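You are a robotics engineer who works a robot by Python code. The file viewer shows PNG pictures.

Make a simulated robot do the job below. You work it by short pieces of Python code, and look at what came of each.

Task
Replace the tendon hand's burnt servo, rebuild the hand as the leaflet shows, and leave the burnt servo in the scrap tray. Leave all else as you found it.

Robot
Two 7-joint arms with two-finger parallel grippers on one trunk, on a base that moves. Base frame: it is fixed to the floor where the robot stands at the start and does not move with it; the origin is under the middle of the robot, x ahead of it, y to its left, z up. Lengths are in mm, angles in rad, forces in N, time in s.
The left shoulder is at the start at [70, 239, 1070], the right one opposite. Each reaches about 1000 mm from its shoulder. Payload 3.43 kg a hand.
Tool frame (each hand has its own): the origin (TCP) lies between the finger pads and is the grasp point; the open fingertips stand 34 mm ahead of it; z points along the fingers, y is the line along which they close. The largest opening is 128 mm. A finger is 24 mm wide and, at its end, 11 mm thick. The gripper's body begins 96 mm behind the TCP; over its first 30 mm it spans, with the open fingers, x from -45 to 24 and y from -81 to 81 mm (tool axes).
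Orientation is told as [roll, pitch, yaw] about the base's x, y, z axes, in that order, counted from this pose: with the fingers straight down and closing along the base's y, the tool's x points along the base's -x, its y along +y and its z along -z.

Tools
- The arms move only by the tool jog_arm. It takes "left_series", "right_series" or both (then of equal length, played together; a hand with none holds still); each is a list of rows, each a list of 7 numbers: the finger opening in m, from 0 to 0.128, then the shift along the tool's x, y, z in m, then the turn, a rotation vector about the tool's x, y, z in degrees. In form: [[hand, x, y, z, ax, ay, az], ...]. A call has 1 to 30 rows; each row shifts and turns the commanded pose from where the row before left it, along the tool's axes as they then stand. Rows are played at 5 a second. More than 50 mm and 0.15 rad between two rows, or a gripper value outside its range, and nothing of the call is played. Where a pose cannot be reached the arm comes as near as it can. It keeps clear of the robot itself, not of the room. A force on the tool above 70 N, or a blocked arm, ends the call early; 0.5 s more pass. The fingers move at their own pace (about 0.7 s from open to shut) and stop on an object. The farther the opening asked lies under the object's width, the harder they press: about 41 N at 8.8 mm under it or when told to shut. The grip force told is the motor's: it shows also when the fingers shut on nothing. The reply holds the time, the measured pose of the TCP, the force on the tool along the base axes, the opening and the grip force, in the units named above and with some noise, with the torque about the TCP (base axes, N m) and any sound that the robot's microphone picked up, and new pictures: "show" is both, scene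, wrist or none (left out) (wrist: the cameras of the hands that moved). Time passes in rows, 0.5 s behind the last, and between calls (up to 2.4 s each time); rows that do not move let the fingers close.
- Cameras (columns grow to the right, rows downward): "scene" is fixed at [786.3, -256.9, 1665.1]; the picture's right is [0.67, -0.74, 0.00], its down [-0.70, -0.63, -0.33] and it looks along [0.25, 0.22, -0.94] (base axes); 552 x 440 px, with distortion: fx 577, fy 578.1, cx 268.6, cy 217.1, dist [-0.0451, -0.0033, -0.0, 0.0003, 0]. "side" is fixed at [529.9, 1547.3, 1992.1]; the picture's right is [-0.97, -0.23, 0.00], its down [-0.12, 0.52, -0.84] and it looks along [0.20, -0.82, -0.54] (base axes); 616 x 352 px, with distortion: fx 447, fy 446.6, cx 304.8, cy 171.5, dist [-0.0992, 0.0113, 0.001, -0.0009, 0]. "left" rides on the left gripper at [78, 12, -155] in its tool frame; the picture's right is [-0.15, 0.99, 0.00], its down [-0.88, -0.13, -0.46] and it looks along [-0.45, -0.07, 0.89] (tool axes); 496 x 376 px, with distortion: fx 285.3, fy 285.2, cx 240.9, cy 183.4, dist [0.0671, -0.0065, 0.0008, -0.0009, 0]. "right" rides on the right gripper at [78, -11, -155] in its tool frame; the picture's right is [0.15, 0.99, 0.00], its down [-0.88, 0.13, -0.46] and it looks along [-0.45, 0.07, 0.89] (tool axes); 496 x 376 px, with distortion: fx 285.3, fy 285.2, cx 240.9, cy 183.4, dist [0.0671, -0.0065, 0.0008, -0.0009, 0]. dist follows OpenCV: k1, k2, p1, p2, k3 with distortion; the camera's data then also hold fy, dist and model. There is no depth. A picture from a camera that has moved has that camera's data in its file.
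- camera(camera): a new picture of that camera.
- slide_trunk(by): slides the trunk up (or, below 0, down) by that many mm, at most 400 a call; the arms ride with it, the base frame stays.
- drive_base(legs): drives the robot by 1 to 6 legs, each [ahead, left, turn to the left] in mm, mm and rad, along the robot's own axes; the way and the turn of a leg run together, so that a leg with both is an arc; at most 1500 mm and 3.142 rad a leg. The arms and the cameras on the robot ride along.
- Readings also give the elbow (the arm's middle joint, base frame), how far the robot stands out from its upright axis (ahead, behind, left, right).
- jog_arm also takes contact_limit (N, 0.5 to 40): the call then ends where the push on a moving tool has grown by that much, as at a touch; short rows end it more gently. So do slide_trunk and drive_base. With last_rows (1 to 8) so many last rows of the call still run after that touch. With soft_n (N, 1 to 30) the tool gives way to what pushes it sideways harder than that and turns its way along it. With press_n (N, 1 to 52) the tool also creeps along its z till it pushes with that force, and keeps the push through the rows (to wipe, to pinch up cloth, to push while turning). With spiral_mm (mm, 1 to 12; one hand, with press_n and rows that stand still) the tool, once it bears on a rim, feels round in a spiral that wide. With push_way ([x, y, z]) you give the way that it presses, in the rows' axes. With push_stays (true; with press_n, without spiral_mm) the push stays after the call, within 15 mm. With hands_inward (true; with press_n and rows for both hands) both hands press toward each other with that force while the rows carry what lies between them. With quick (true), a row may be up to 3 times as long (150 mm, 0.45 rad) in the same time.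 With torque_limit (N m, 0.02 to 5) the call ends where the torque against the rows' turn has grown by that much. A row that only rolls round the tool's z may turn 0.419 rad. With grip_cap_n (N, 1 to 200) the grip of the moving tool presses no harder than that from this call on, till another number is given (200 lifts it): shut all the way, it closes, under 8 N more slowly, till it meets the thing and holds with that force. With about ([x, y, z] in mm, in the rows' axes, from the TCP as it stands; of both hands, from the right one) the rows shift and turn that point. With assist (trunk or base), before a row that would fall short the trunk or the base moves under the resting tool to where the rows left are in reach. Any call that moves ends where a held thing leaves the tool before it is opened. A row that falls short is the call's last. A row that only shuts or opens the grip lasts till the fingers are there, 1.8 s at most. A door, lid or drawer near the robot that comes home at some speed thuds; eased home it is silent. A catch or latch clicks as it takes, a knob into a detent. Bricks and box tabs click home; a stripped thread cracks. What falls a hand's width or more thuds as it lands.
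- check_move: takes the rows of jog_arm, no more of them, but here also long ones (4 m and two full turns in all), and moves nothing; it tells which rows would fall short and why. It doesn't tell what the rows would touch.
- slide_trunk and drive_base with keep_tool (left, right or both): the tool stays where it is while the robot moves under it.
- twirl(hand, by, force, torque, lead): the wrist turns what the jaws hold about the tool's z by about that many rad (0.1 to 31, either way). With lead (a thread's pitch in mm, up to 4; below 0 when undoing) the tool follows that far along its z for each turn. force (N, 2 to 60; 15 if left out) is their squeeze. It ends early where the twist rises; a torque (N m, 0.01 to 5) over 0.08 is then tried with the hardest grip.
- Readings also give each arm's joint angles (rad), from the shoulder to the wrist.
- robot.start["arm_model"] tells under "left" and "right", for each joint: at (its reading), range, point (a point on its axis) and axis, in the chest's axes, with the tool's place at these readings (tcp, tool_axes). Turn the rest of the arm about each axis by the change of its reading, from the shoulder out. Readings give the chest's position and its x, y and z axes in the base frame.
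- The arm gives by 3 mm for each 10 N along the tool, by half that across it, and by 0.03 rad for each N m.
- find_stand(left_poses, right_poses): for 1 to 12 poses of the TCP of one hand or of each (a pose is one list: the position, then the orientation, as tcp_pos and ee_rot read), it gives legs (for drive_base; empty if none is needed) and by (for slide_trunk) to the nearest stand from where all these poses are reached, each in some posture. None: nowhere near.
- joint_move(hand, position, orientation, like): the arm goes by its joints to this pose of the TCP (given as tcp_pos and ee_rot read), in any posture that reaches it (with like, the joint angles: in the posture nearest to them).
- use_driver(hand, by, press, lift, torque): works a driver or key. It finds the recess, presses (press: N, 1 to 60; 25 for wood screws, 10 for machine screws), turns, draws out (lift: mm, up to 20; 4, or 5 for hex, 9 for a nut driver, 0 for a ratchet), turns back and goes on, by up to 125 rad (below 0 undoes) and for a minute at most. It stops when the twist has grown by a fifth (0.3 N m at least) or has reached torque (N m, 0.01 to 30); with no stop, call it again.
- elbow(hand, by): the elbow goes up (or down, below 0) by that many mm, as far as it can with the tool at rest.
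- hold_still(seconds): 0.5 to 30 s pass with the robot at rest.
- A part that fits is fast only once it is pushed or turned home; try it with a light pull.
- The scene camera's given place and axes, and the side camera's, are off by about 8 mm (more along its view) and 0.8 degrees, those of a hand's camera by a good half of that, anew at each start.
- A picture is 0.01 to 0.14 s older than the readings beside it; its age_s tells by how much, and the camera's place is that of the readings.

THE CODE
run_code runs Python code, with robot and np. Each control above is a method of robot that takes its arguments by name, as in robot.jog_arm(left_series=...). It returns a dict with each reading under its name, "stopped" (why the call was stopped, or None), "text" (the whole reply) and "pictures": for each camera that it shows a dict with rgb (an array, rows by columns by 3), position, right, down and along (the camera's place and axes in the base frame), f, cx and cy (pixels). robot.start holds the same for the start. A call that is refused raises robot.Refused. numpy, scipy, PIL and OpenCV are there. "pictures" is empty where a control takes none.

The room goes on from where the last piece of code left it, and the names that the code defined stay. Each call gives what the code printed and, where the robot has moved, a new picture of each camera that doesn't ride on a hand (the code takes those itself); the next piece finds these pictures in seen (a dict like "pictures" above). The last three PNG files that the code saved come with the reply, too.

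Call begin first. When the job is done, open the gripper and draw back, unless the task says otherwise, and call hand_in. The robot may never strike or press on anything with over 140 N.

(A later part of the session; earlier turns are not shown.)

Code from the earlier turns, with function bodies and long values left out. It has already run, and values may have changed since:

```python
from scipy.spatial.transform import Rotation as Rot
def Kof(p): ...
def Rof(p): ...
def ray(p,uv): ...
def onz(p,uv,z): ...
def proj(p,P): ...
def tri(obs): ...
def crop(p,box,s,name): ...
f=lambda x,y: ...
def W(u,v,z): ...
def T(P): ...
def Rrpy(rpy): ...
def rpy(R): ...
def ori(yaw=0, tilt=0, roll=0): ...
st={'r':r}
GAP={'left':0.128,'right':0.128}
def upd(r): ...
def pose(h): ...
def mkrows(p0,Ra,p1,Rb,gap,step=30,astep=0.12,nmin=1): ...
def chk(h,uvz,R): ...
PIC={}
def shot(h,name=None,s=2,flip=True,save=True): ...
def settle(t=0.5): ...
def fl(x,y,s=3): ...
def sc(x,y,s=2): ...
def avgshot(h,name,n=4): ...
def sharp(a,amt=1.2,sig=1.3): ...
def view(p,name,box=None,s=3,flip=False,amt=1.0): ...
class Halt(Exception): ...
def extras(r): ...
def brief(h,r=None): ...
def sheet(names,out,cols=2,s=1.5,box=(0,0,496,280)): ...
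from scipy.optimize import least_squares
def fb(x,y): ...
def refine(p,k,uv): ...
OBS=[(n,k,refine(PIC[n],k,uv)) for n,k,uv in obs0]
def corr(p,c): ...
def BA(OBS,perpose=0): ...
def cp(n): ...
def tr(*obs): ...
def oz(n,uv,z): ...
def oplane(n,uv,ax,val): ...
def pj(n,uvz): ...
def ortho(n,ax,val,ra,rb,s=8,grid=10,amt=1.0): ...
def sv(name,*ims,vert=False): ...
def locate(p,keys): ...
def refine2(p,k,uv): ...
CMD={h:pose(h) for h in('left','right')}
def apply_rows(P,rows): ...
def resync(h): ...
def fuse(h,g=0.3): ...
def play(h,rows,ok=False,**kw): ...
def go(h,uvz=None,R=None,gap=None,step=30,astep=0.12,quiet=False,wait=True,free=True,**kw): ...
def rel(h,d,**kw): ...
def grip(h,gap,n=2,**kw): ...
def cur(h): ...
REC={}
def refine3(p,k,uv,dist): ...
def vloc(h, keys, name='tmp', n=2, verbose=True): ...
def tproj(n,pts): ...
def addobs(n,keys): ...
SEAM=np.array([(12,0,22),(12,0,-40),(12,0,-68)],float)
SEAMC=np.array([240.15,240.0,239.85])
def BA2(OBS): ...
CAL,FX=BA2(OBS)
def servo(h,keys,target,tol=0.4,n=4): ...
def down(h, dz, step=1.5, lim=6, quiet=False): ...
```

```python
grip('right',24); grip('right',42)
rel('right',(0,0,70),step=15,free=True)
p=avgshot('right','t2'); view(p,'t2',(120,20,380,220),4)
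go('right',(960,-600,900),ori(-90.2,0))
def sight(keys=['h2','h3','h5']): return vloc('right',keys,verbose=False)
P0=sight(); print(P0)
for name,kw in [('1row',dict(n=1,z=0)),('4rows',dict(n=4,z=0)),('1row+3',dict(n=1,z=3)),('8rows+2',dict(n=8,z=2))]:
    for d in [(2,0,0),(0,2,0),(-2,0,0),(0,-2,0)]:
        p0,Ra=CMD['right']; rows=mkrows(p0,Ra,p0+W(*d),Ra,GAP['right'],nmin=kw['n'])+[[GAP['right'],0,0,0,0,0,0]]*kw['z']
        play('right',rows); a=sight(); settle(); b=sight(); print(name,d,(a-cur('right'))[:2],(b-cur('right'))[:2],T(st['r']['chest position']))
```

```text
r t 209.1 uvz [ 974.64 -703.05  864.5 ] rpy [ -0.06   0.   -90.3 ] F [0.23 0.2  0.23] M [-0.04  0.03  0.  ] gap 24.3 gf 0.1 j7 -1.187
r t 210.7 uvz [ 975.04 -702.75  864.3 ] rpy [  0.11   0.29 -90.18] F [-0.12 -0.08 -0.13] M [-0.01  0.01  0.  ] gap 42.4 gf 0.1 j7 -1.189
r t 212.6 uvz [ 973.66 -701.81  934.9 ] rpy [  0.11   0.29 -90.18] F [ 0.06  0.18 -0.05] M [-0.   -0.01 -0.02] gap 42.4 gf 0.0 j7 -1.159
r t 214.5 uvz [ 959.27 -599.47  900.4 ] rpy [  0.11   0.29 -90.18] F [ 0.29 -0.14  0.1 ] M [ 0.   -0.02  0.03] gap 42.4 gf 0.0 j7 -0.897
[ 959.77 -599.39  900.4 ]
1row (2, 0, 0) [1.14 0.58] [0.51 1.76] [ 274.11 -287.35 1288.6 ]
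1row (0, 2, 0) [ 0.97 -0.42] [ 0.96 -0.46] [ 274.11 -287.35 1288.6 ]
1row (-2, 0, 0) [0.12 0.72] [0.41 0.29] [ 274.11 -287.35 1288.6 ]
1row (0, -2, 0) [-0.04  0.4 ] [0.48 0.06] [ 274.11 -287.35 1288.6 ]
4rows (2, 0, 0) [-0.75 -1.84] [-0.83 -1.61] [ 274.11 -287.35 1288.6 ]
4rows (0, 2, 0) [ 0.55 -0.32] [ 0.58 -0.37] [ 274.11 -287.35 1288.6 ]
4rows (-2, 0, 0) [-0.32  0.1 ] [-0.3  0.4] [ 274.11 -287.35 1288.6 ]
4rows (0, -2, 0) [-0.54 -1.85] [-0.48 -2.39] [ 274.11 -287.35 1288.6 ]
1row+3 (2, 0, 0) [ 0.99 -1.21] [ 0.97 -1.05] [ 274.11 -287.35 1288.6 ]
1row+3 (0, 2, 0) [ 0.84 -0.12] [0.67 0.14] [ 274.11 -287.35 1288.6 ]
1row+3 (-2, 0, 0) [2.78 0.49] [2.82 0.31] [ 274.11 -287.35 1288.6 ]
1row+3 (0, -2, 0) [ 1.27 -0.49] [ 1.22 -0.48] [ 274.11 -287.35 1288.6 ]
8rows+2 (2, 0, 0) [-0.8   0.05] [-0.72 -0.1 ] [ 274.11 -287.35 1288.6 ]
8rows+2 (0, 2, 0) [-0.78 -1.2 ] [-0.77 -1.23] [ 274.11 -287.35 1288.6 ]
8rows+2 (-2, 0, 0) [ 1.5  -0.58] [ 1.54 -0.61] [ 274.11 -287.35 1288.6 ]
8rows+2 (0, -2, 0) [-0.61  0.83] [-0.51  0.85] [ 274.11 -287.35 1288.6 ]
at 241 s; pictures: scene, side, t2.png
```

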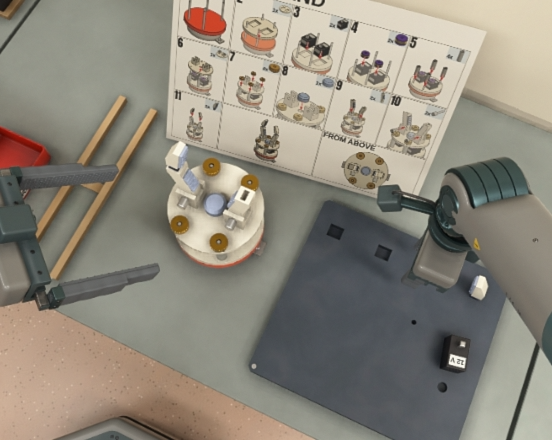

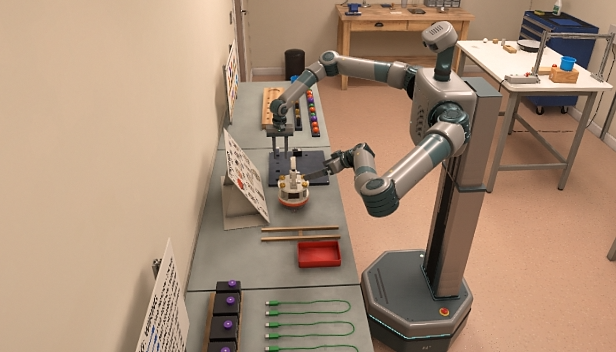

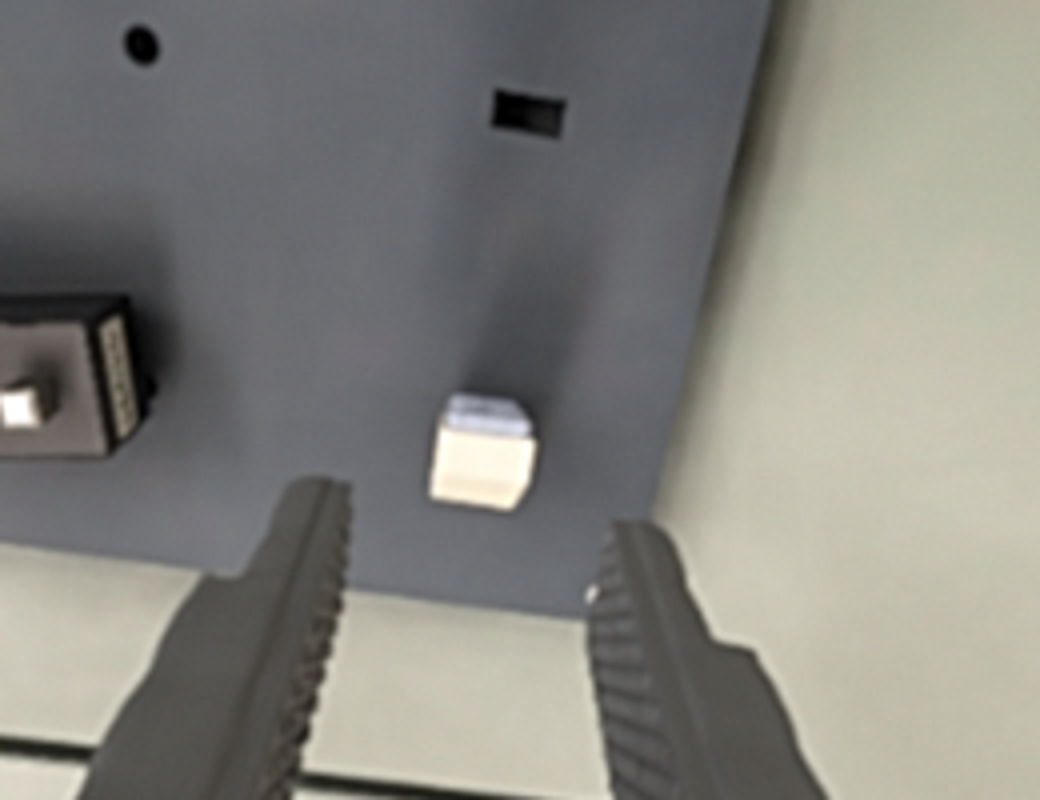

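```python
for s in (0.5,1.0,1.5,1.9):
    out=[]
    for d in [(1,0,0),(1,0,0),(0,1,0),(0,1,0),(-1,0,0),(-1,0,0),(0,-1,0),(0,-1,0)]:
        rel('right',np.array(d)*s,quiet=True); out.append((sight()-cur('right'))[:2])
    print(s,np.array(out).T)
out=[]
for dz in (1.5,1.5,3,3,-3,-6,6,-6):
    rel('right',(0,0,dz),quiet=True); out.append((sight()-cur('right'))[:2])
print('z',np.array(out).T)
```

```text
0.5 [[ 0.32  0.16  2.31  1.22  0.22  0.44  0.64  0.83]
 [ 0.88 -1.22  1.51  1.14  0.4   0.65  0.29  0.13]]
1.0 [[-0.61  1.58  0.76  0.68  1.54  2.39  2.54  2.87]
 [ 1.5   0.05  1.06  0.06 -0.54 -0.23  0.24  2.67]]
1.5 [[ 1.15  0.34  0.48  1.21  1.45  0.03  0.64  1.5 ]
 [-0.18  1.04  0.74 -0.08  0.95  0.14  0.07 -0.09]]
1.9 [[ 3.33 -0.52  0.14  0.72  1.23  0.03  2.01  1.76]
 [-0.16  1.36  1.32 -0.36 -0.57  0.37 -0.84 -0.68]]
z [[ 1.79  1.53  1.5  -0.34 -0.26  1.    2.29  1.12]
 [-0.66  1.38  0.73  2.09 -0.61 -0.08  1.62  1.12]]
at 282 s; pictures: scene, side
```

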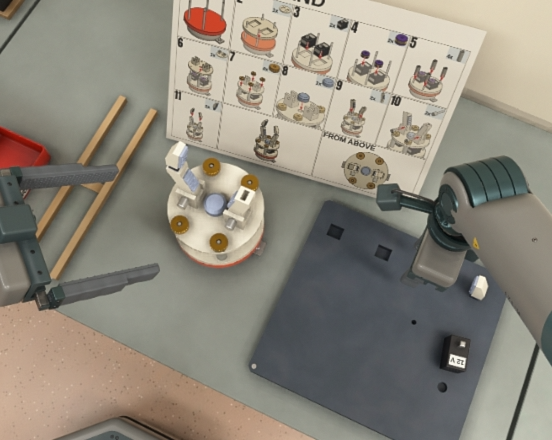

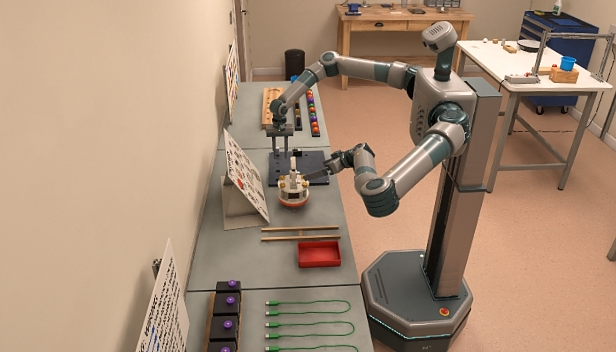

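```python
for n in ['c1','c2','c3','c9','g3','k1','tipR_in','tmp']:
    p=PIC[n]; P,R=p['pose']; print(n,R.T@(p['position']-P))
for i in range(10):
    rel('right',(0,0,0.0 if i<5 else 0.1*(-1)**i),quiet=True)
    p=avgshot('right','tmp',2); q=cp(p); uv=tuple(proj(q,FX['h3'])[0]); uv2=tuple(proj(q,FX['h5'])[0])
    for j in range(3): uv=refine3(p,'h3',uv,250); uv2=refine3(p,'h5',uv2,250)
    print(np.round(uv,2),np.round(uv2,2),T(pose('right')[0]),st['r']['right_joint angles'])
```

```text
c1 [  77.08  -11.1  -156.29]
c2 [  77.79  -10.51 -157.01]
c3 [  78.92  -12.88 -155.37]
c9 [  76.62  -10.77 -156.97]
g3 [  76.7   -12.12 -157.11]
k1 [  77.77   -9.72 -155.09]
tipR_in [  77.46  -10.83 -156.9 ]
tmp [  77.47  -11.31 -156.74]
[249.25 176.93] [160.3  165.09] [ 960.39 -598.88  898.6 ] [1.62, 0.646, -2.101, 1.363, -1.417, 1.084, -0.895]
[249.25 176.93] [160.31 165.07] [ 960.39 -598.88  898.6 ] [1.62, 0.646, -2.101, 1.363, -1.417, 1.084, -0.895]
[249.22 176.94] [160.31 165.1 ] [ 960.39 -598.88  898.6 ] [1.62, 0.646, -2.101, 1.363, -1.417, 1.084, -0.895]
[249.25 176.95] [160.29 165.08] [ 960.39 -598.88  898.6 ] [1.62, 0.646, -2.101, 1.363, -1.417, 1.084, -0.895]
[249.28 176.95] [160.29 165.1 ] [ 960.39 -598.88  898.6 ] [1.62, 0.646, -2.101, 1.363, -1.417, 1.084, -0.895]
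[249.27 176.94] [160.31 165.09] [ 960.39 -598.88  898.6 ] [1.62, 0.646, -2.101, 1.363, -1.417, 1.084, -0.895]
[249.04 176.32] [159.94 164.46] [ 960.63 -599.47  898.4 ] [1.62, 0.646, -2.101, 1.361, -1.417, 1.084, -0.897]
[249.3  176.76] [160.16 164.95] [ 960.4  -599.19  898.2 ] [1.62, 0.646, -2.101, 1.363, -1.417, 1.084, -0.897]
[249.24 176.8 ] [160.14 164.95] [ 960.4  -599.19  898.2 ] [1.62, 0.646, -2.101, 1.363, -1.417, 1.084, -0.897]
[249.24 176.77] [160.13 164.93] [ 960.4  -599.19  898.2 ] [1.62, 0.646, -2.101, 1.363, -1.417, 1.084, -0.897]
at 290 s; pictures: scene, side
```

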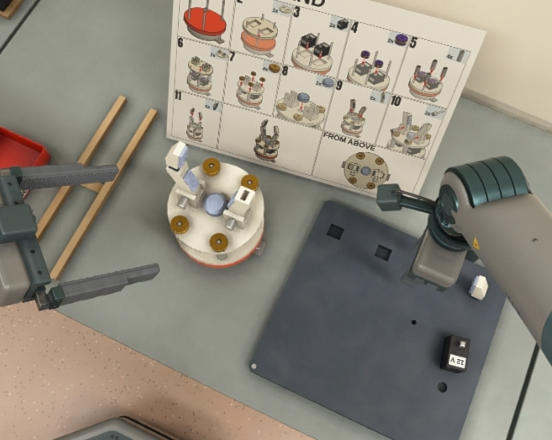

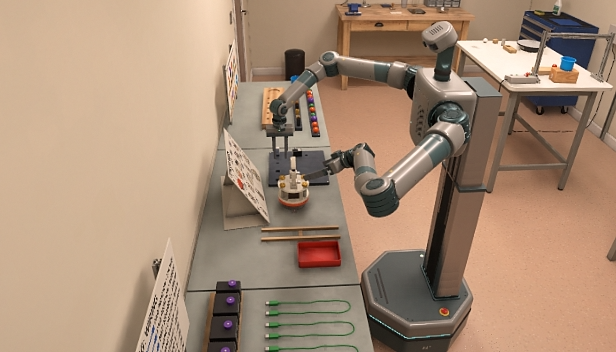

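```python
MOUNT={}
for h in('left','right'):
    A=[];B=[]
    for n,p in PIC.items():
        if p.get('hand')==h and 'pose' in p:
            P,R=p['pose']; A.append(R.T@(p['position']-P)); B.append(R.T@Rof(p))
    A=np.array(A); Rm=Rot.from_matrix(B).mean(); print(h,len(A),A.mean(0),A.std(0),(Rm.inv()*Rot.from_matrix(B)).as_rotvec().std(0)*1000); print(np.round(Rm.as_matrix().T,4))
    MOUNT[h]=(A.mean(0),Rm.as_matrix())
print(np.array([ (PIC[n]['position']-PIC[n]['pose'][0]-PIC[n]['pose'][1]@MOUNT['right'][0]) for n in ['c1','c2','c3','c4','c5','c6','c7','c8','c9','c10']]).T)
```

```text
left 16 [  77.58   11.16 -156.  ] [0.88 1.02 0.87] [1.55 1.46 0.88]
[[-0.15  0.99 -0.  ]
 [-0.88 -0.13 -0.46]
 [-0.45 -0.07  0.89]]
right 20 [  77.32  -11.21 -156.28] [0.69 1.06 0.76] [1.19 1.47 1.4 ]
[[ 0.15  0.99  0.  ]
 [-0.88  0.13 -0.46]
 [-0.45  0.07  0.89]]
[[ 0.2  -0.84 -2.19  0.93 -1.12 -0.09  0.31  0.32  0.54  0.04]
 [ 0.17 -0.09 -0.73 -1.1  -0.35  1.18 -2.02  0.29  0.62  0.35]
 [ 0.01  0.73 -0.9  -1.47  0.86 -0.22  0.78 -0.57  0.7  -0.68]]
at 290 s; pictures: none, as the robot has not moved
```

```python
def campose(p):
    h=p['hand']; R=Rof(p)@MOUNT[h][1].T; return np.array(p['position'])-R@MOUNT[h][0],R
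def vloc(h,keys,name='tmp',n=2,verbose=True):
    p=avgshot(h,name,n); q=cp(p); ds=[]
    for k in keys:
        uv=tuple(proj(q,FX[k])[0]); dist=np.dot(FX[k]-q['position'],q['along'])
        if not(6<uv[0]<490 and 6<uv[1]<260): continue
        for i in range(3):
            if uv is not None: uv=refine3(p,k,uv,dist)
        if uv is None: continue
        d=T(FX[k]-onz(q,uv,FX[k][2]))[:2]; ds.append(d)
        if verbose: print('  ',k,np.round(uv,1),d)
    d=np.median(ds,0); P=T(campose(p)[0])+[*d,0]; p['sight']=P
    if verbose: print('  by sight',P,'cmd',cur(h))
    return P
def tproj(n,pts):
    p=PIC[n]; P,R=campose(p); return proj(cp(p),P+(R@np.atleast_2d(np.array(pts,float)).T).T)
print(tproj('g3',SEAM),tproj('g3',[(12,0,32.5)]))
for s in (0.5,1.5,6):
    out=[]
    for d in [(1,0,0),(1,0,0),(0,1,0),(0,1,0),(-1,0,0),(-1,0,0),(0,-1,0),(0,-1,0),(0,0,1),(0,0,-1)]:
        rel('right',np.array(d)*s,quiet=True); out.append(np.r_[(sight()-cur('right')),T(pose('right')[0])-cur('right')])
    print(s,np.array(out).T)
```

```text
[[239.23 150.2 ]
 [238.46 199.77]
 [237.83 239.84]] [[239.31 144.62]]
0.5 [[ 0.5   1.1   1.11  0.91  0.94  0.39  0.39  0.76  0.47  0.81]
 [ 0.77  0.48 -0.01 -0.11  0.38  0.18  0.69  0.7   1.    0.35]
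 [-0.61 -1.06 -1.06 -1.07 -0.88 -0.87 -0.87 -0.79 -0.74 -0.34]
 [ 0.12  0.27  0.27 -0.06  1.96  0.68  0.68  1.11  0.99  1.54]
 [ 0.65  0.03 -0.47 -0.66  0.86 -0.16  0.34 -0.13 -0.2  -0.78]
 [-1.82 -0.12 -0.12 -0.22 -0.52 -0.62 -0.62 -1.32 -0.52 -0.02]]
1.5 [[ 0.36  1.06  1.16  0.56  1.08  1.04  0.68  1.44  1.27  0.53]
 [ 0.32  1.15  0.71  0.25  0.31  1.1   0.63  0.84  0.99  0.71]
 [-0.18  1.5   0.08 -0.37 -0.18 -0.31 -0.72  0.02 -0.93 -0.04]
 [ 1.65  0.58  0.49 -0.02  1.03  0.93 -0.59  0.16  0.85 -0.23]
 [-0.65  0.06  0.67  0.9  -0.22  0.69 -0.37  1.21  0.37 -0.76]
 [-1.02  1.18  0.78  0.58  0.68 -1.42 -0.42 -0.22 -0.92 -0.22]]
6 [[-0.14 -0.11  0.75  0.96  1.03  0.83  0.25  0.49  0.55  0.55]
 [ 0.42  0.56 -0.14  0.7   0.76  0.01  0.14  0.62  0.31 -0.87]
 [-0.48 -1.34 -1.66 -1.69 -0.22 -1.14 -1.05 -1.3  -0.98 -1.67]
 [-0.2  -0.44 -0.38  0.03  1.36  0.86  0.4   0.59  0.93  0.21]
 [-0.52  0.85  0.16 -0.42  0.39 -0.02  0.05 -0.81 -1.75 -0.69]
 [-0.42  0.18 -1.22 -0.92 -0.12 -0.82 -0.82 -1.22 -0.42 -0.02]]
at 320 s; pictures: scene, side
```

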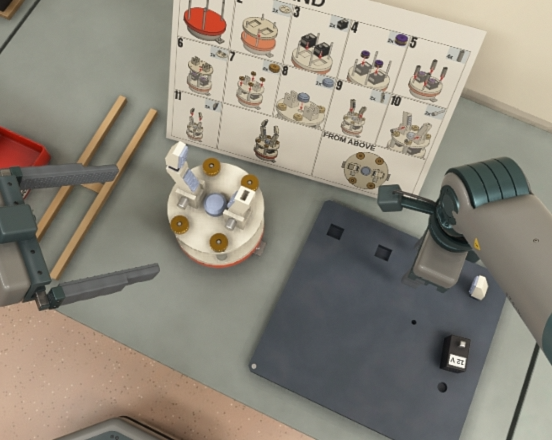

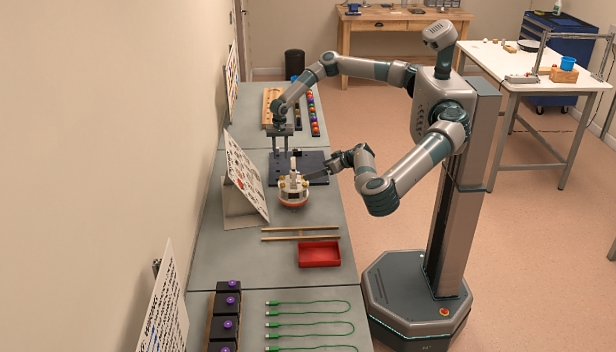

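```python
PIC['g3']['pose']=campose(PIC['g3'])
CAL,FX=BA2(OBS)
print(tproj('g3',SEAM),tproj('g3',[(12,0,32.5)]))
C0=np.mean([T(FX[k])[:2] for k in('nFL','nFR','nBL','nBR')],0); print(C0)
go('left',(760,-200,1020),ori(-35,55))
go('right',(930,-560,1120),ori(-90.2,0),gap=45)
go('right',(908.1,-263.3,1120))
vloc('right',['nFL','nBL','nBR','nFR'])
go('right',(908.1,-263.3,1051),step=10,contact_limit=5)
P=vloc('right',['nFL','nBL','nBR','nFR'],'t2'); view(PIC['t2'],'t2',(120,40,380,260),4)
p=avgshot('left','t1'); view(p,'t1',(60,0,430,260),3,True)
```

```text
rms px 0.12411061803817396
left [ 0.99  3.97  2.6   5.52 10.66  0.26]
right [ 1.87 -1.67  6.7  -3.55  0.35  0.55]
scene [ 6.05  4.48 -0.62  5.18 16.51 -4.57]
h1 [ 977.11 -474.44  815.79]
h2 [ 976.77 -554.41  815.73]
h3 [ 976.5  -634.19  815.57]
h4 [ 976.09 -704.15  815.62]
h5 [ 896.61 -633.82  815.56]
h6 [ 826.35 -703.47  815.66]
nBL [ 956.12 -278.82  920.78]
nBR [ 955.85 -338.98  920.72]
nFL [ 860.08 -278.51  921.  ]
nFR [ 859.8  -338.62  920.77]
sBR [1012.99 -741.38  816.13]
sFL [ 740.39 -445.85  816.34]
[[240.2  150.11]
 [239.98 199.58]
 [239.79 239.56]] [[240.22 144.54]]
[ 907.96 -308.73]
EXTRA {'left hand out of reach, approached as far as the arm can': 'row 2 (row 2: joint 4 at its end (1 is at the shoulder); short by 14.0 mm and 0.017 rad)'}
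STOPPED None
l t 322.2 uvz [ 771.04 -209.62 1020.5 ] rpy [  0.   -55.18 -36.55] F [ 0.16 -0.07 -0.12] M [-0.02  0.02  0.02] gap 128.2 gf 0.2 j7 1.332
Traceback (most recent call last):
  File "code33", line 6, in <module>
    go('left',(760,-200,1020),ori(-35,55))
    ~~^^^^^^^^^^^^^^^^^^^^^^^^^^^^^^^^^^^^
  File "code20", line 28, in go
    r=play(h,mkrows(p0,Ra,p1,Rb,GAP[h] if gap is None else gap/1000,step,astep),**kw)
  File "code20", line 23, in play
    if not ok: brief(h); raise Halt()
                         ^^^^^^^^^^^^
Halt
at 322 s; pictures: scene, side
```

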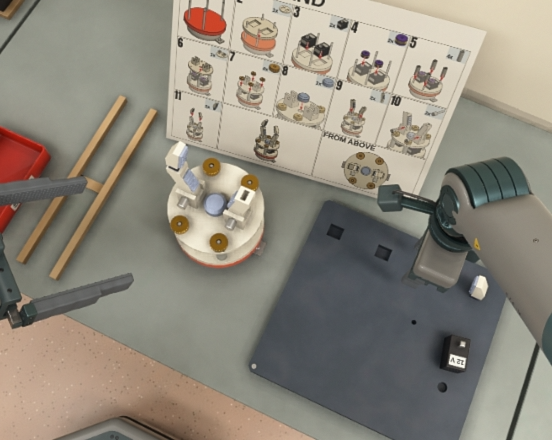

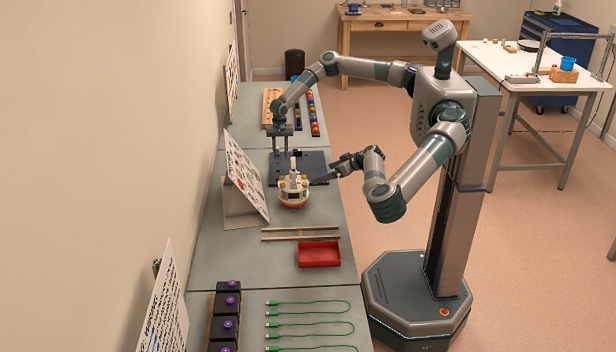

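```python
go('right',(930,-560,1120),ori(-90.2,0),gap=45)
go('right',(908.1,-263.3,1120))
vloc('right',['nFL','nBL'])
go('right',(908.1,-263.3,1051),step=10,contact_limit=5)
P=vloc('right',['nFL','nBL'],'t2'); view(PIC['t2'],'t2',(120,40,380,260),4)
p=avgshot('left','t1'); view(p,'t1',(60,0,430,260),3,True)
```

```text
r t 324.9 uvz [ 929.69 -559.21 1119.1 ] rpy [  0.11   0.23 -90.24] F [ 0.21 -0.07  0.06] M [ 0.    0.01 -0.03] gap 45.1 gf 0.0 j7 -0.77
r t 328.0 uvz [ 907.57 -262.02 1119.1 ] rpy [  0.11  -0.06 -90.18] F [-0.31 -0.12 -0.1 ] M [ 0.01 -0.    0.02] gap 45.1 gf 0.0 j7 -0.384
   nFL [198.2 114.9] [-0.1   0.36]
   nBL [275.8 126.3] [-0.01  0.37]
  by sight [ 907.38 -262.14 1118.73] cmd [ 907.94 -262.92 1119.73]
r t 331.9 uvz [ 907.47 -263.35 1050.3 ] rpy [  0.    -0.06 -90.18] F [ 0.14  0.22 -0.26] M [ 0.02 -0.02  0.01] gap 45.1 gf 0.0 j7 -0.36
   nFL [189.5 131.1] [-0.28  0.43]
   nBL [283.4 144.7] [-0.27  0.73]
  by sight [ 907.4  -263.03 1050.02] cmd [ 907.91 -263.31 1050.79]
at 332 s; pictures: scene, side, t2.png, t1.png
```

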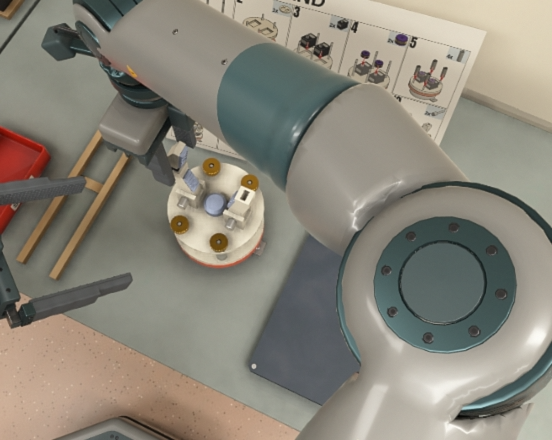

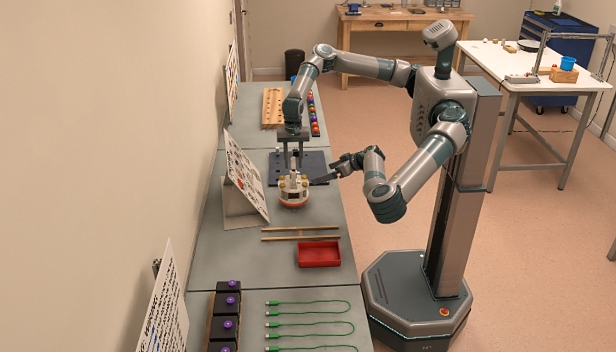

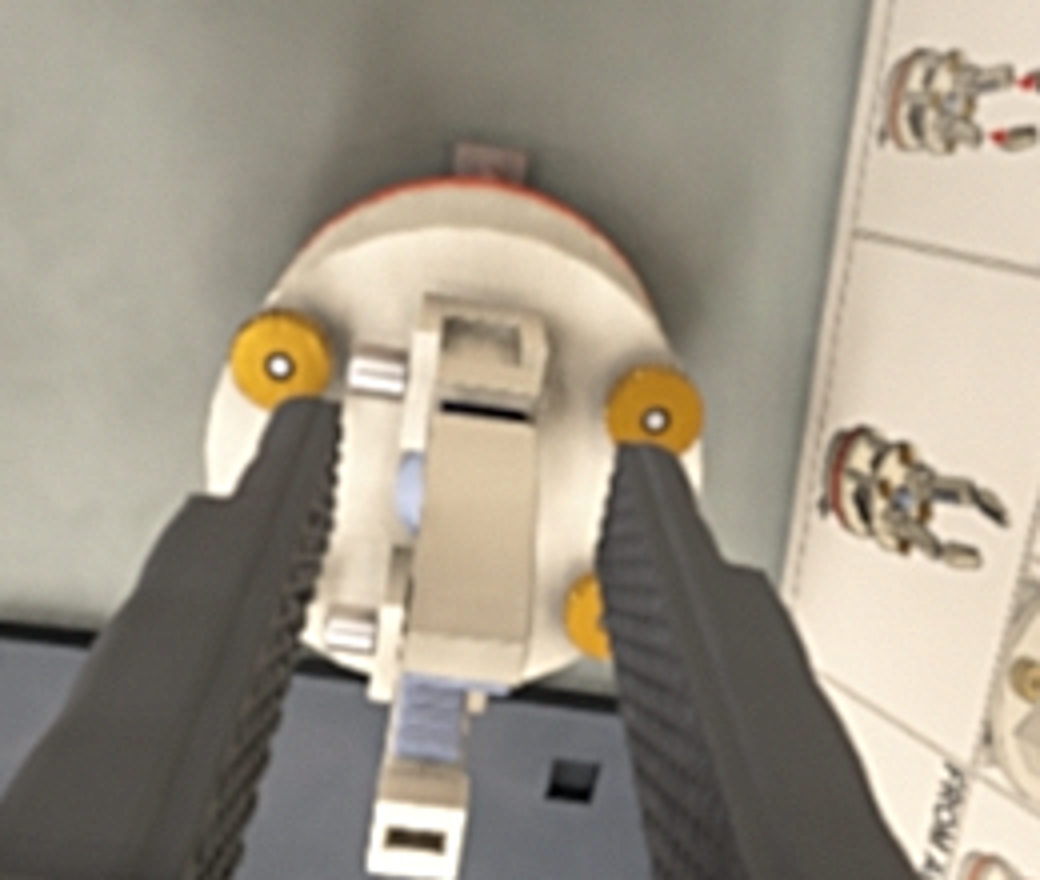

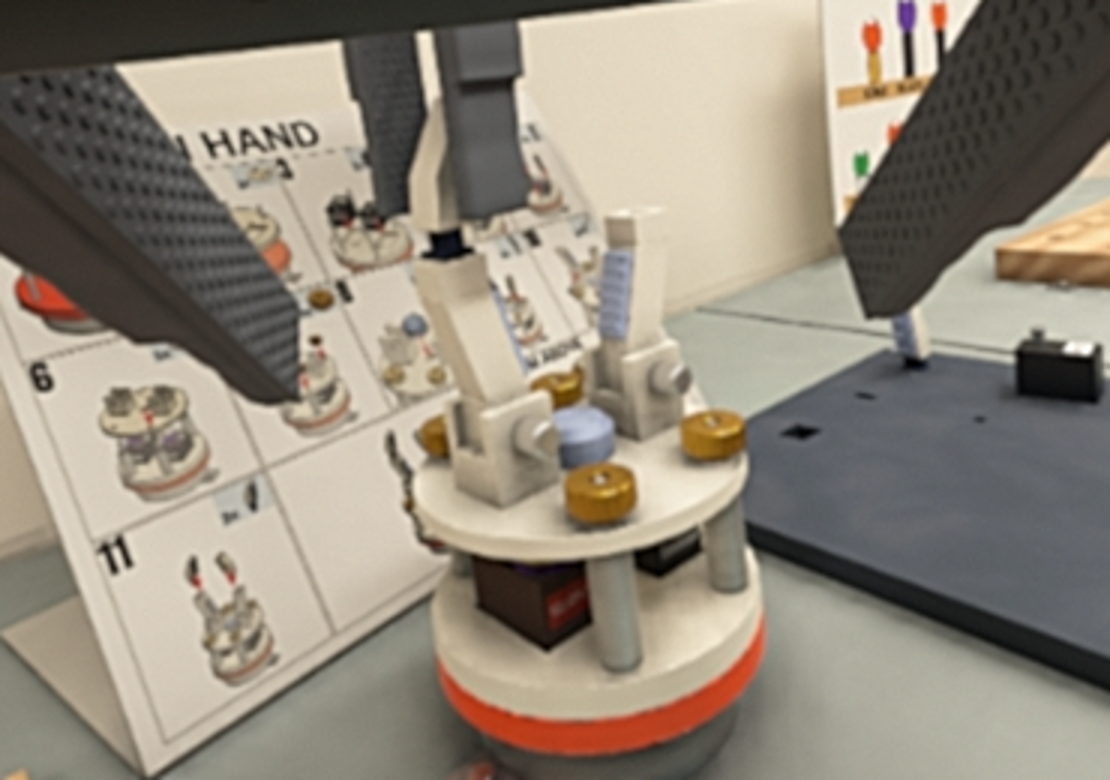

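```python
rel('right',(0.6,0,0))
grip('right',24); grip('right',0)
REC['tipL']=vloc('right',['nFL','nBL'],'tipL_in')
for i in range(7):
    rel('right',(0,0,1.5))
    if abs(st['r']['right_mean force'][2])>20: raise Halt()
rel('right',(0,0,13),step=4,free=True)
p=avgshot('left','t1'); vloc('right',['nFL','nBL'],'tipL_up')
sv('o1',ortho('t1',0,908,(-225,-295),(1070,980),10))
```

```text
r t 333.4 uvz [ 907.8  -265.02 1050.4 ] rpy [  0.11  -0.06 -90.18] F [0.23 0.03 0.23] M [-0.02 -0.03  0.02] gap 45.1 gf 0.1 j7 -0.36
r t 335.1 uvz [ 908.05 -264.89 1050.3 ] rpy [ -0.06  -0.17 -90.18] F [-0.03  0.11  0.04] M [ 0.   -0.02 -0.03] gap 24.3 gf 0.1 j7 -0.363
r t 336.7 uvz [ 907.99 -265.08 1050.6 ] rpy [  0.11  -0.06 -90.18] F [-0.11  0.38  0.23] M [ 0.04 -0.01 -0.01] gap 16.9 gf 26.7 j7 -0.36
   nFL [189.  129.3] [-0.12  1.89]
   nBL [283.1 142.7] [-0.13  1.85]
  by sight [ 907.88 -264.4  1050.56] cmd [ 908.51 -263.31 1050.79]
r t 337.7 uvz [ 908.64 -264.33 1051.2 ] rpy [  0.11  -0.17 -90.18] F [-0.09 -0.57 -2.47] M [-0.06 -0.    0.04] gap 16.9 gf 26.4 j7 -0.36
r t 338.6 uvz [ 908.95 -264.01 1051.3 ] rpy [  0.    -0.4  -90.18] F [-0.49 -0.83 -4.92] M [-0.09  0.07 -0.01] gap 16.9 gf 27.4 j7 -0.361
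r t 339.6 uvz [ 908.78 -264.9  1051.8 ] rpy [  0.    -0.4  -90.24] F [-1.16 -1.63 -8.61] M [-0.12  0.05  0.04] gap 16.9 gf 27.5 j7 -0.361
r t 340.7 uvz [ 908.62 -263.7  1053.6 ] rpy [  0.11  -0.34 -90.18] F [-0.25 -1.5  -9.07] M [-0.12  0.01  0.  ] gap 16.9 gf 27.2 j7 -0.36
r t 341.9 uvz [ 908.54 -264.3  1059.3 ] rpy [  0.17  -0.29 -90.18] F [-0.75 -0.31 -1.76] M [-0.   -0.01  0.04] gap 16.9 gf 26.8 j7 -0.363
r t 342.9 uvz [ 908.48 -264.5  1059.5 ] rpy [  0.11  -0.29 -90.18] F [-0.25 -0.06 -2.09] M [-0.01  0.   -0.02] gap 16.9 gf 27.0 j7 -0.365
EXTRA {'heard': 'pop'}
r t 344.1 uvz [ 909.2  -263.88 1061.7 ] rpy [  0.06  -0.11 -90.13] F [-0.15  0.14 -0.03] M [0. 0. 0.] gap 16.9 gf 26.9 j7 -0.367
r t 345.8 uvz [ 909.15 -264.7  1073.7 ] rpy [  0.06  -0.11 -90.13] F [ 0.08  0.09 -0.18] M [-0.   -0.01  0.  ] gap 16.9 gf 26.8 j7 -0.368
   nFL [192. 123.] [-1.24  1.68]
   nBL [279.9 135.7] [-1.21  1.73]
  by sight [ 908.19 -264.43 1073.6 ] cmd [ 908.7  -263.73 1074.11]
at 346 s; pictures: scene, side, o1.png
```

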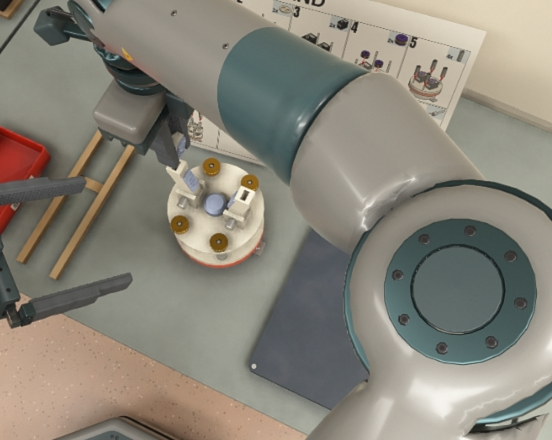

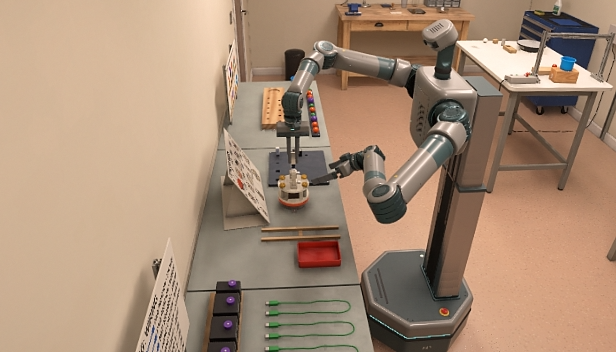

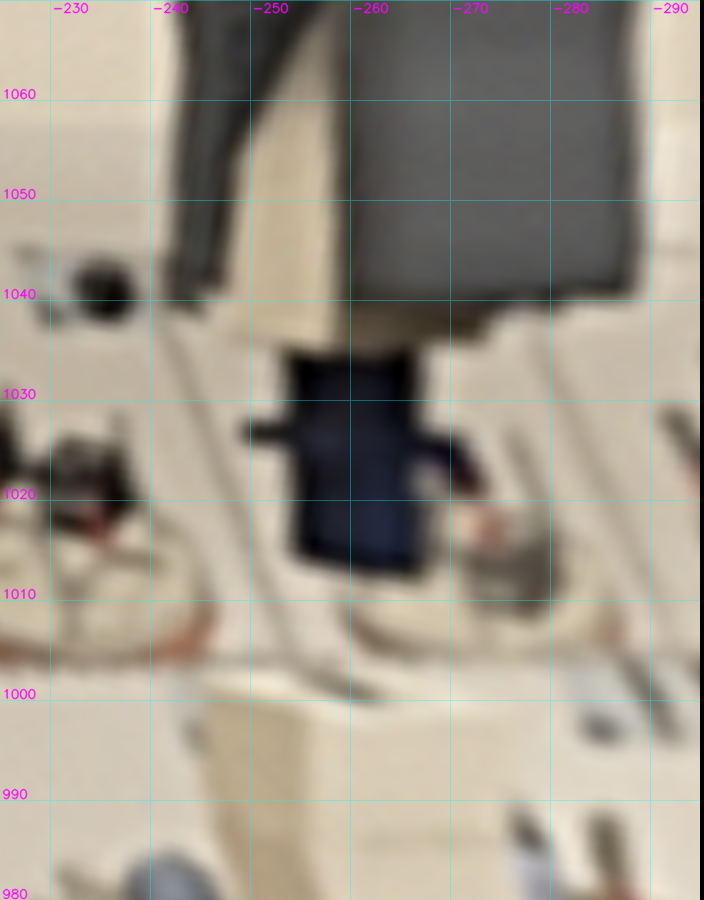

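```python
go('right',(908.1,-265,1110))
go('right',(960,-560,1110))
go('right',(976.5,-638.4,960))
go('right',(976.5,-638.4,881),step=15)
servo('right',['h2','h5'],(976.5,-638.4),tol=0.5)
down('right',12,step=2,lim=4) and down('right',5,step=0.8,lim=2)
REC['tipL_mat']=vloc('right',['h2','h5'],'tipL_mat')
```

```text
r t 347.1 uvz [ 908.1  -265.74 1109.8 ] rpy [  0.06  -0.11 -90.13] F [ 0.38  0.25 -0.09] M [ 0.01  0.01 -0.02] gap 16.9 gf 26.8 j7 -0.38
r t 350.9 uvz [ 957.2  -560.23 1111.8 ] rpy [  0.06  -0.11 -90.13] F [-0.38  0.   -0.32] M [0.   0.01 0.03] gap 16.9 gf 26.8 j7 -0.834
r t 353.9 uvz [ 978.07 -638.41  960.6 ] rpy [  0.06  -0.11 -90.13] F [-0.19 -0.35  0.28] M [ 0.01 -0.    0.02] gap 16.9 gf 26.6 j7 -1.012
r t 356.0 uvz [ 978.68 -637.76  879.2 ] rpy [  0.06  -0.11 -90.13] F [-0.18  0.11 -0.39] M [0.01 0.02 0.01] gap 16.9 gf 26.9 j7 -1.033
   sight [ 978.96 -638.63  879.49] err [-2.46  0.23]
   sight [ 976.53 -639.25  880.18] err [-0.03  0.85]
   sight [ 976.51 -637.13  881.13] err [-0.01 -1.27]
   sight [ 975.78 -638.66  879.5 ] err [0.72 0.26]
r t 361.6 uvz [ 978.09 -639.35  878.6 ] rpy [  0.06  -0.11 -90.13] F [-0.14 -0.3  -0.34] M [-0.01  0.   -0.01] gap 16.9 gf 27.1 j7 -1.031
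r t 362.8 uvz [ 977.16 -638.97  875.4 ] rpy [  0.06  -0.11 -90.13] F [-0.13 -0.03  0.13] M [-0.01  0.02 -0.02] gap 16.9 gf 26.6 j7 -1.031
r t 363.9 uvz [ 977.26 -638.99  873.9 ] rpy [  0.06  -0.06 -90.13] F [ 0.18 -0.03 -0.29] M [ 0.05 -0.01  0.03] gap 16.9 gf 26.8 j7 -1.033
r t 364.9 uvz [ 976.69 -637.77  872.6 ] rpy [  0.06  -0.11 -90.13] F [-0.08  0.29 -0.2 ] M [ 0.01 -0.01 -0.01] gap 16.9 gf 27.0 j7 -1.031
r t 365.9 uvz [ 976.85 -638.97  870.9 ] rpy [  0.06  -0.06 -90.13] F [-0.05  0.44  0.05] M [ 0.05 -0.03  0.02] gap 16.9 gf 27.2 j7 -1.037
r t 367.0 uvz [ 977.13 -639.06  867.1 ] rpy [  0.11   0.06 -90.24] F [0.04 1.34 0.28] M [0.1  0.01 0.02] gap 16.9 gf 27.2 j7 -1.04
r t 368.0 uvz [ 975.13 -638.76  867.6 ] rpy [  0.17   0.   -90.24] F [ 0.28  1.04 -0.54] M [ 0.08 -0.01 -0.03] gap 16.9 gf 27.0 j7 -1.035
r t 369.1 uvz [ 975.93 -638.9   867.2 ] rpy [  0.11  -0.17 -90.13] F [ 0.06  0.27 -0.52] M [-0.01 -0.01  0.  ] gap 16.9 gf 26.6 j7 -1.033
r t 370.3 uvz [ 976.74 -638.31  865.8 ] rpy [  0.11  -0.17 -90.13] F [0.1  0.36 0.43] M [0.02 0.01 0.01] gap 16.9 gf 27.4 j7 -1.033
r t 371.0 uvz [ 976.74 -638.31  865.8 ] rpy [  0.11  -0.17 -90.13] F [ 0.18 -0.43 -0.13] M [ 0.01  0.03 -0.03] gap 16.9 gf 26.4 j7 -1.033
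r t 372.2 uvz [ 975.67 -638.72  865.5 ] rpy [  0.11  -0.17 -90.13] F [ 0.43 -0.33  0.86] M [-0.01 -0.01 -0.02] gap 16.9 gf 27.0 j7 -1.033
r t 373.1 uvz [ 975.57 -638.69  865.5 ] rpy [  0.23  -0.17 -90.13] F [ 0.37 -0.95  2.51] M [-0.04  0.02  0.01] gap 16.9 gf 27.5 j7 -1.033
   h2 [257.8  17.6] [-0.15 -1.59]
   h5 [126.8 131.1] [-0.3   0.54]
  by sight [ 976.47 -638.87  865.39] cmd [ 975.37 -638.13  864.17]
at 373 s; pictures: scene, side
```

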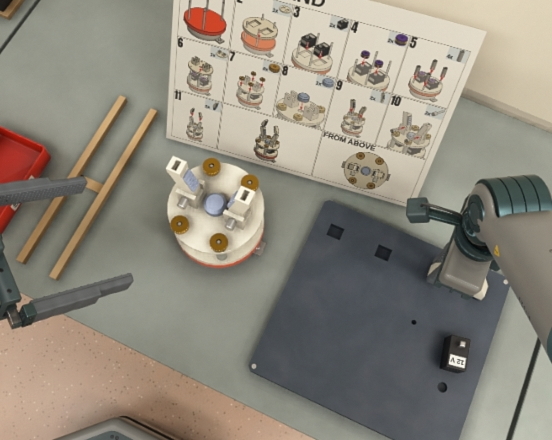

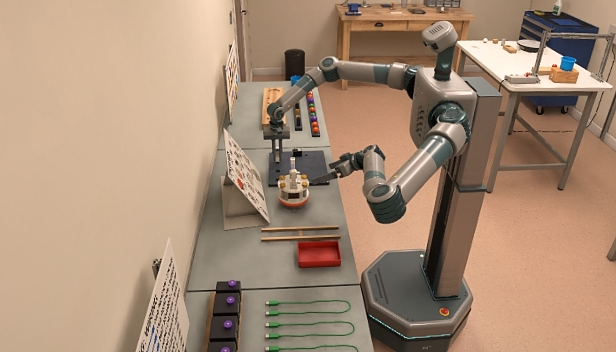

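```python
grip('right',24); grip('right',42)
rel('right',(0,0,80),step=15,free=True)
go('right',(930,-540,1080))
go('right',(908,-385,1060),gap=110)
vloc('right',['nFL','nBL','nFR','nBR'],'d1')
go('right',(960,-309,1060),ori(0,0))
vloc('right',['nFL','nBL','nFR','nBR'],'d2')
sv('o1',ortho('d1',2,933,(-230,-390),(985,830),5),ortho('d2',2,933,(-230,-390),(985,830),5))
sv('o2',ortho('d1',2,1000,(-240,-380),(940,880),7),ortho('d2',2,1000,(-240,-380),(940,880),7),vert=True)
```

```text
r t 374.4 uvz [ 975.33 -639.14  863.7 ] rpy [  0.11  -0.17 -90.13] F [-0.06 -0.14 -0.21] M [-0.01  0.   -0.03] gap 24.2 gf 0.0 j7 -1.037
r t 375.7 uvz [ 975.2  -638.89  863.5 ] rpy [  0.    -0.17 -90.13] F [ 0.38 -0.21  0.31] M [ 0.01 -0.   -0.03] gap 42.4 gf 0.0 j7 -1.037
r t 377.9 uvz [ 976.65 -638.91  943.6 ] rpy [  0.    -0.17 -90.13] F [-0.09 -0.22  0.1 ] M [ 0.    0.01 -0.01] gap 42.4 gf 0.2 j7 -1.011
r t 380.2 uvz [ 929.79 -542.19 1080.9 ] rpy [  0.    -0.17 -90.13] F [-0.3   0.19  0.38] M [ 0.01  0.01 -0.01] gap 42.4 gf 0.0 j7 -0.724
r t 383.0 uvz [ 908.75 -386.24 1060.4 ] rpy [ -0.06   0.   -90.18] F [-0.16 -0.02  0.04] M [ 0.02 -0.01 -0.01] gap 109.6 gf 0.0 j7 -0.45
   nFR [193.2  62.7] [-0.53 -0.84]
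   nBR [294.2  79.1] [-0.18 -0.9 ]
  by sight [ 909.12 -385.28 1059.52] cmd [ 908.22 -385.37 1060.12]
r t 387.1 uvz [ 960.19 -307.99 1060.3 ] rpy [ 0.17 -0.17  0.  ] F [-0.35 -0.19 -0.02] M [-0.03  0.02  0.03] gap 109.6 gf 0.0 j7 -2.087
   nFL [288.6   8.4] [-0.29  0.87]
   nBL [266.6 119.8] [-0.32  0.97]
   nBR [207.8 110.9] [-0.32  1.09]
  by sight [ 959.91 -307.74 1061.18] cmd [ 960.06 -308.7  1060.09]
at 387 s; pictures: scene, side, o1.png, o2.png
```

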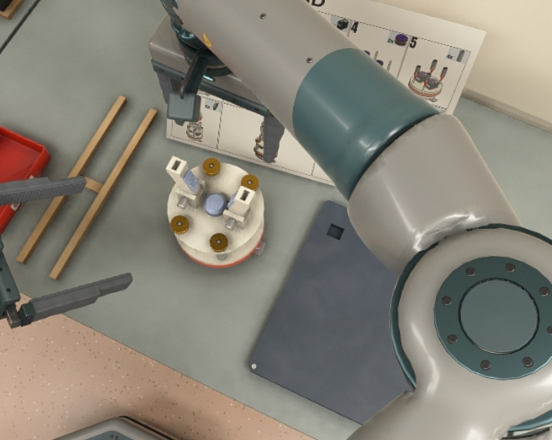

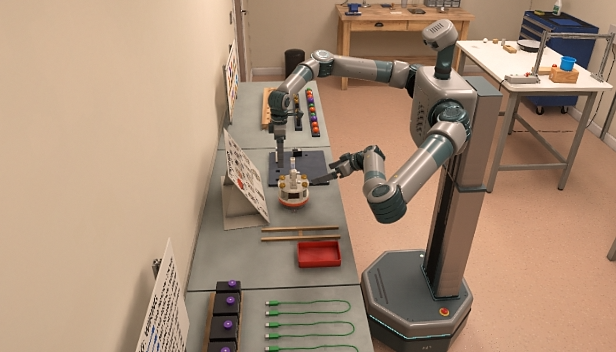

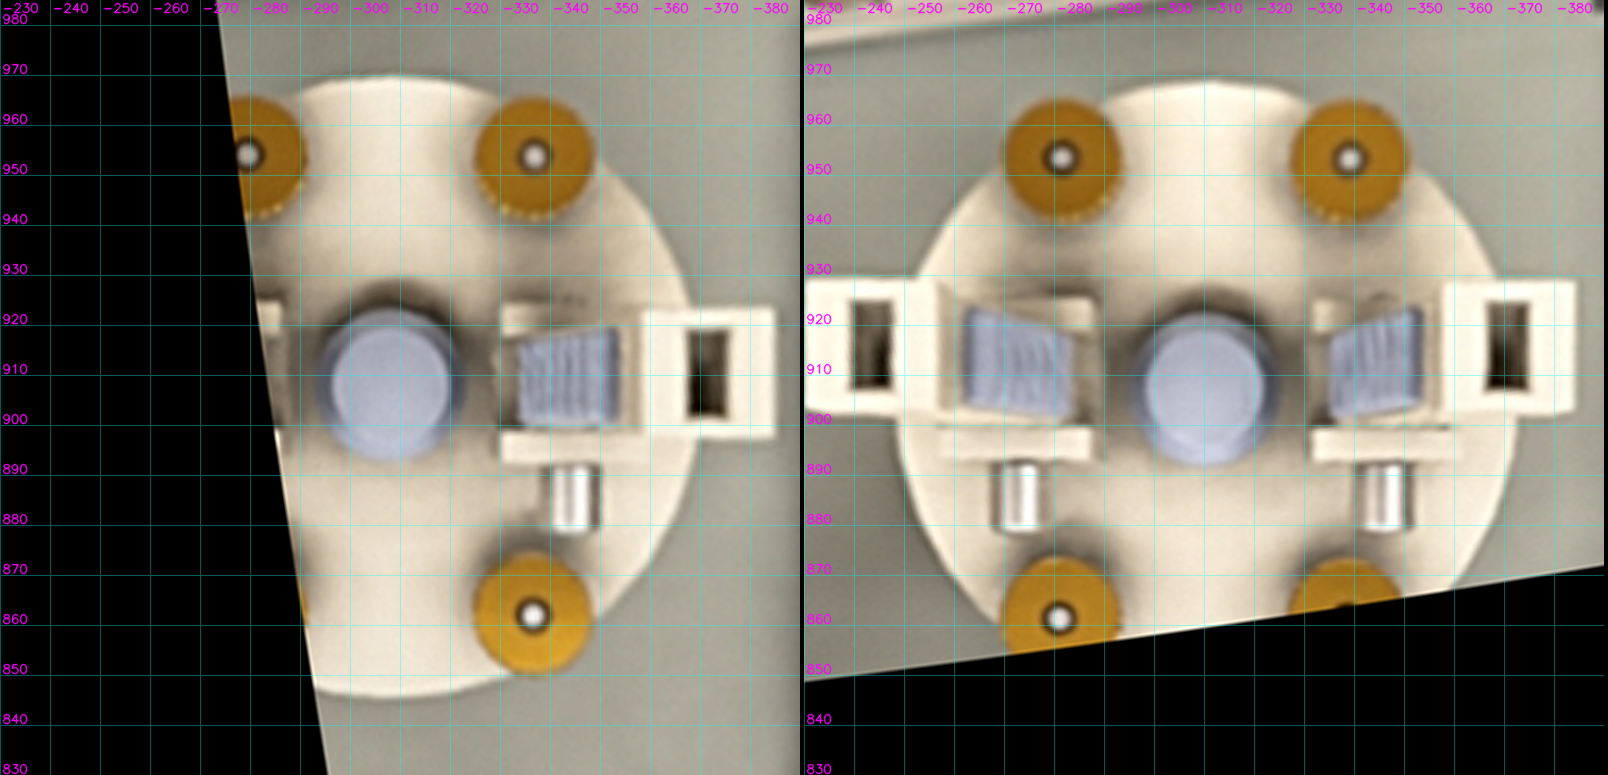

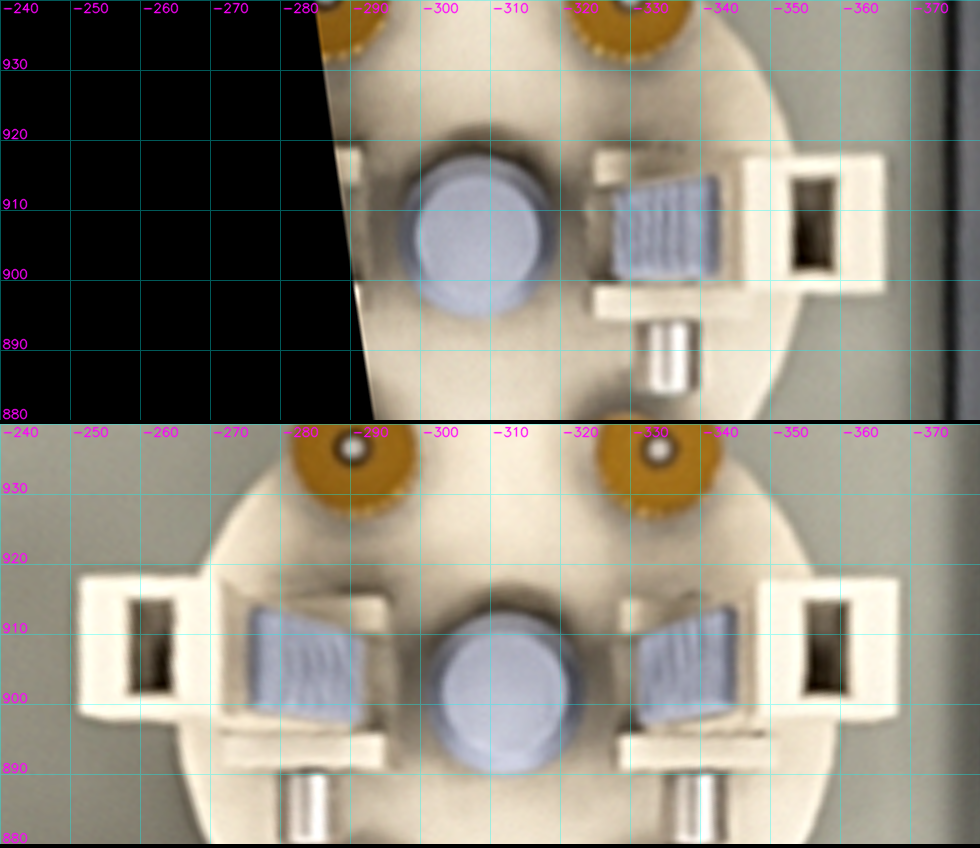

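```python
go('left',(775,-260,960),ori(-10,55))
go('left',(770,-305,925),ori(0,56))
NUT={k:T(FX['n'+k])[:2] for k in('FL','FR','BL','BR')}
go('right',(*NUT['FR'],1060),ori(-13,0),gap=35)
go('right',(*NUT['FR'],985),step=15)
P=servo('right',['nFR','nFL'],NUT['FR'],tol=0.6)
rel('right',(0,0,-28),step=7,contact_limit=4)
P=vloc('right',['nFR','nFL'],'t2'); view(PIC['t2'],'t2',(120,40,380,260),4)
p=avgshot('left','t1'); view(p,'t1',(120,60,380,260),4,True)
```

```text
l t 389.0 uvz [ 774.6  -257.27  958.6 ] rpy [  0.4  -55.12 -10.43] F [0.61 0.43 0.  ] M [-0.06  0.01  0.01] gap 128.2 gf 0.0 j7 1.599
l t 390.5 uvz [ 771.05 -304.93  922.9 ] rpy [  0.23 -56.04  -0.11] F [-0.2   0.34  0.07] M [ 0.01 -0.02 -0.02] gap 128.2 gf 0.1 j7 1.681
r t 392.9 uvz [ 859.74 -339.07 1060.4 ] rpy [  0.11   0.11 -13.01] F [-0.16 -0.13  0.13] M [-0.02 -0.02  0.01] gap 35.5 gf 0.0 j7 -1.597
r t 395.6 uvz [ 860.31 -339.25  984.9 ] rpy [  0.17   0.   -12.95] F [-0.07  0.11  0.1 ] M [-0.02 -0.01  0.01] gap 35.5 gf 0.0 j7 -1.574
   sight [ 860.58 -339.31  983.96] err [-0.78  0.69]
   sight [ 860.1  -338.13  983.88] err [-0.3  -0.49]
r t 398.7 uvz [ 859.49 -337.84  956.4 ] rpy [  0.     0.11 -12.95] F [ 0.03 -0.14 -0.12] M [-0.    0.03 -0.01] gap 35.5 gf 0.0 j7 -1.564
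   nFR [236.1 160.2] [-0.55 -0.02]
   nFL [322.6 154.3] [-0.7 -0.3]
  by sight [ 858.53 -337.57  957.64] cmd [ 859.17 -338.12  956.97]
at 399 s; pictures: scene, side, t2.png, t1.png
```

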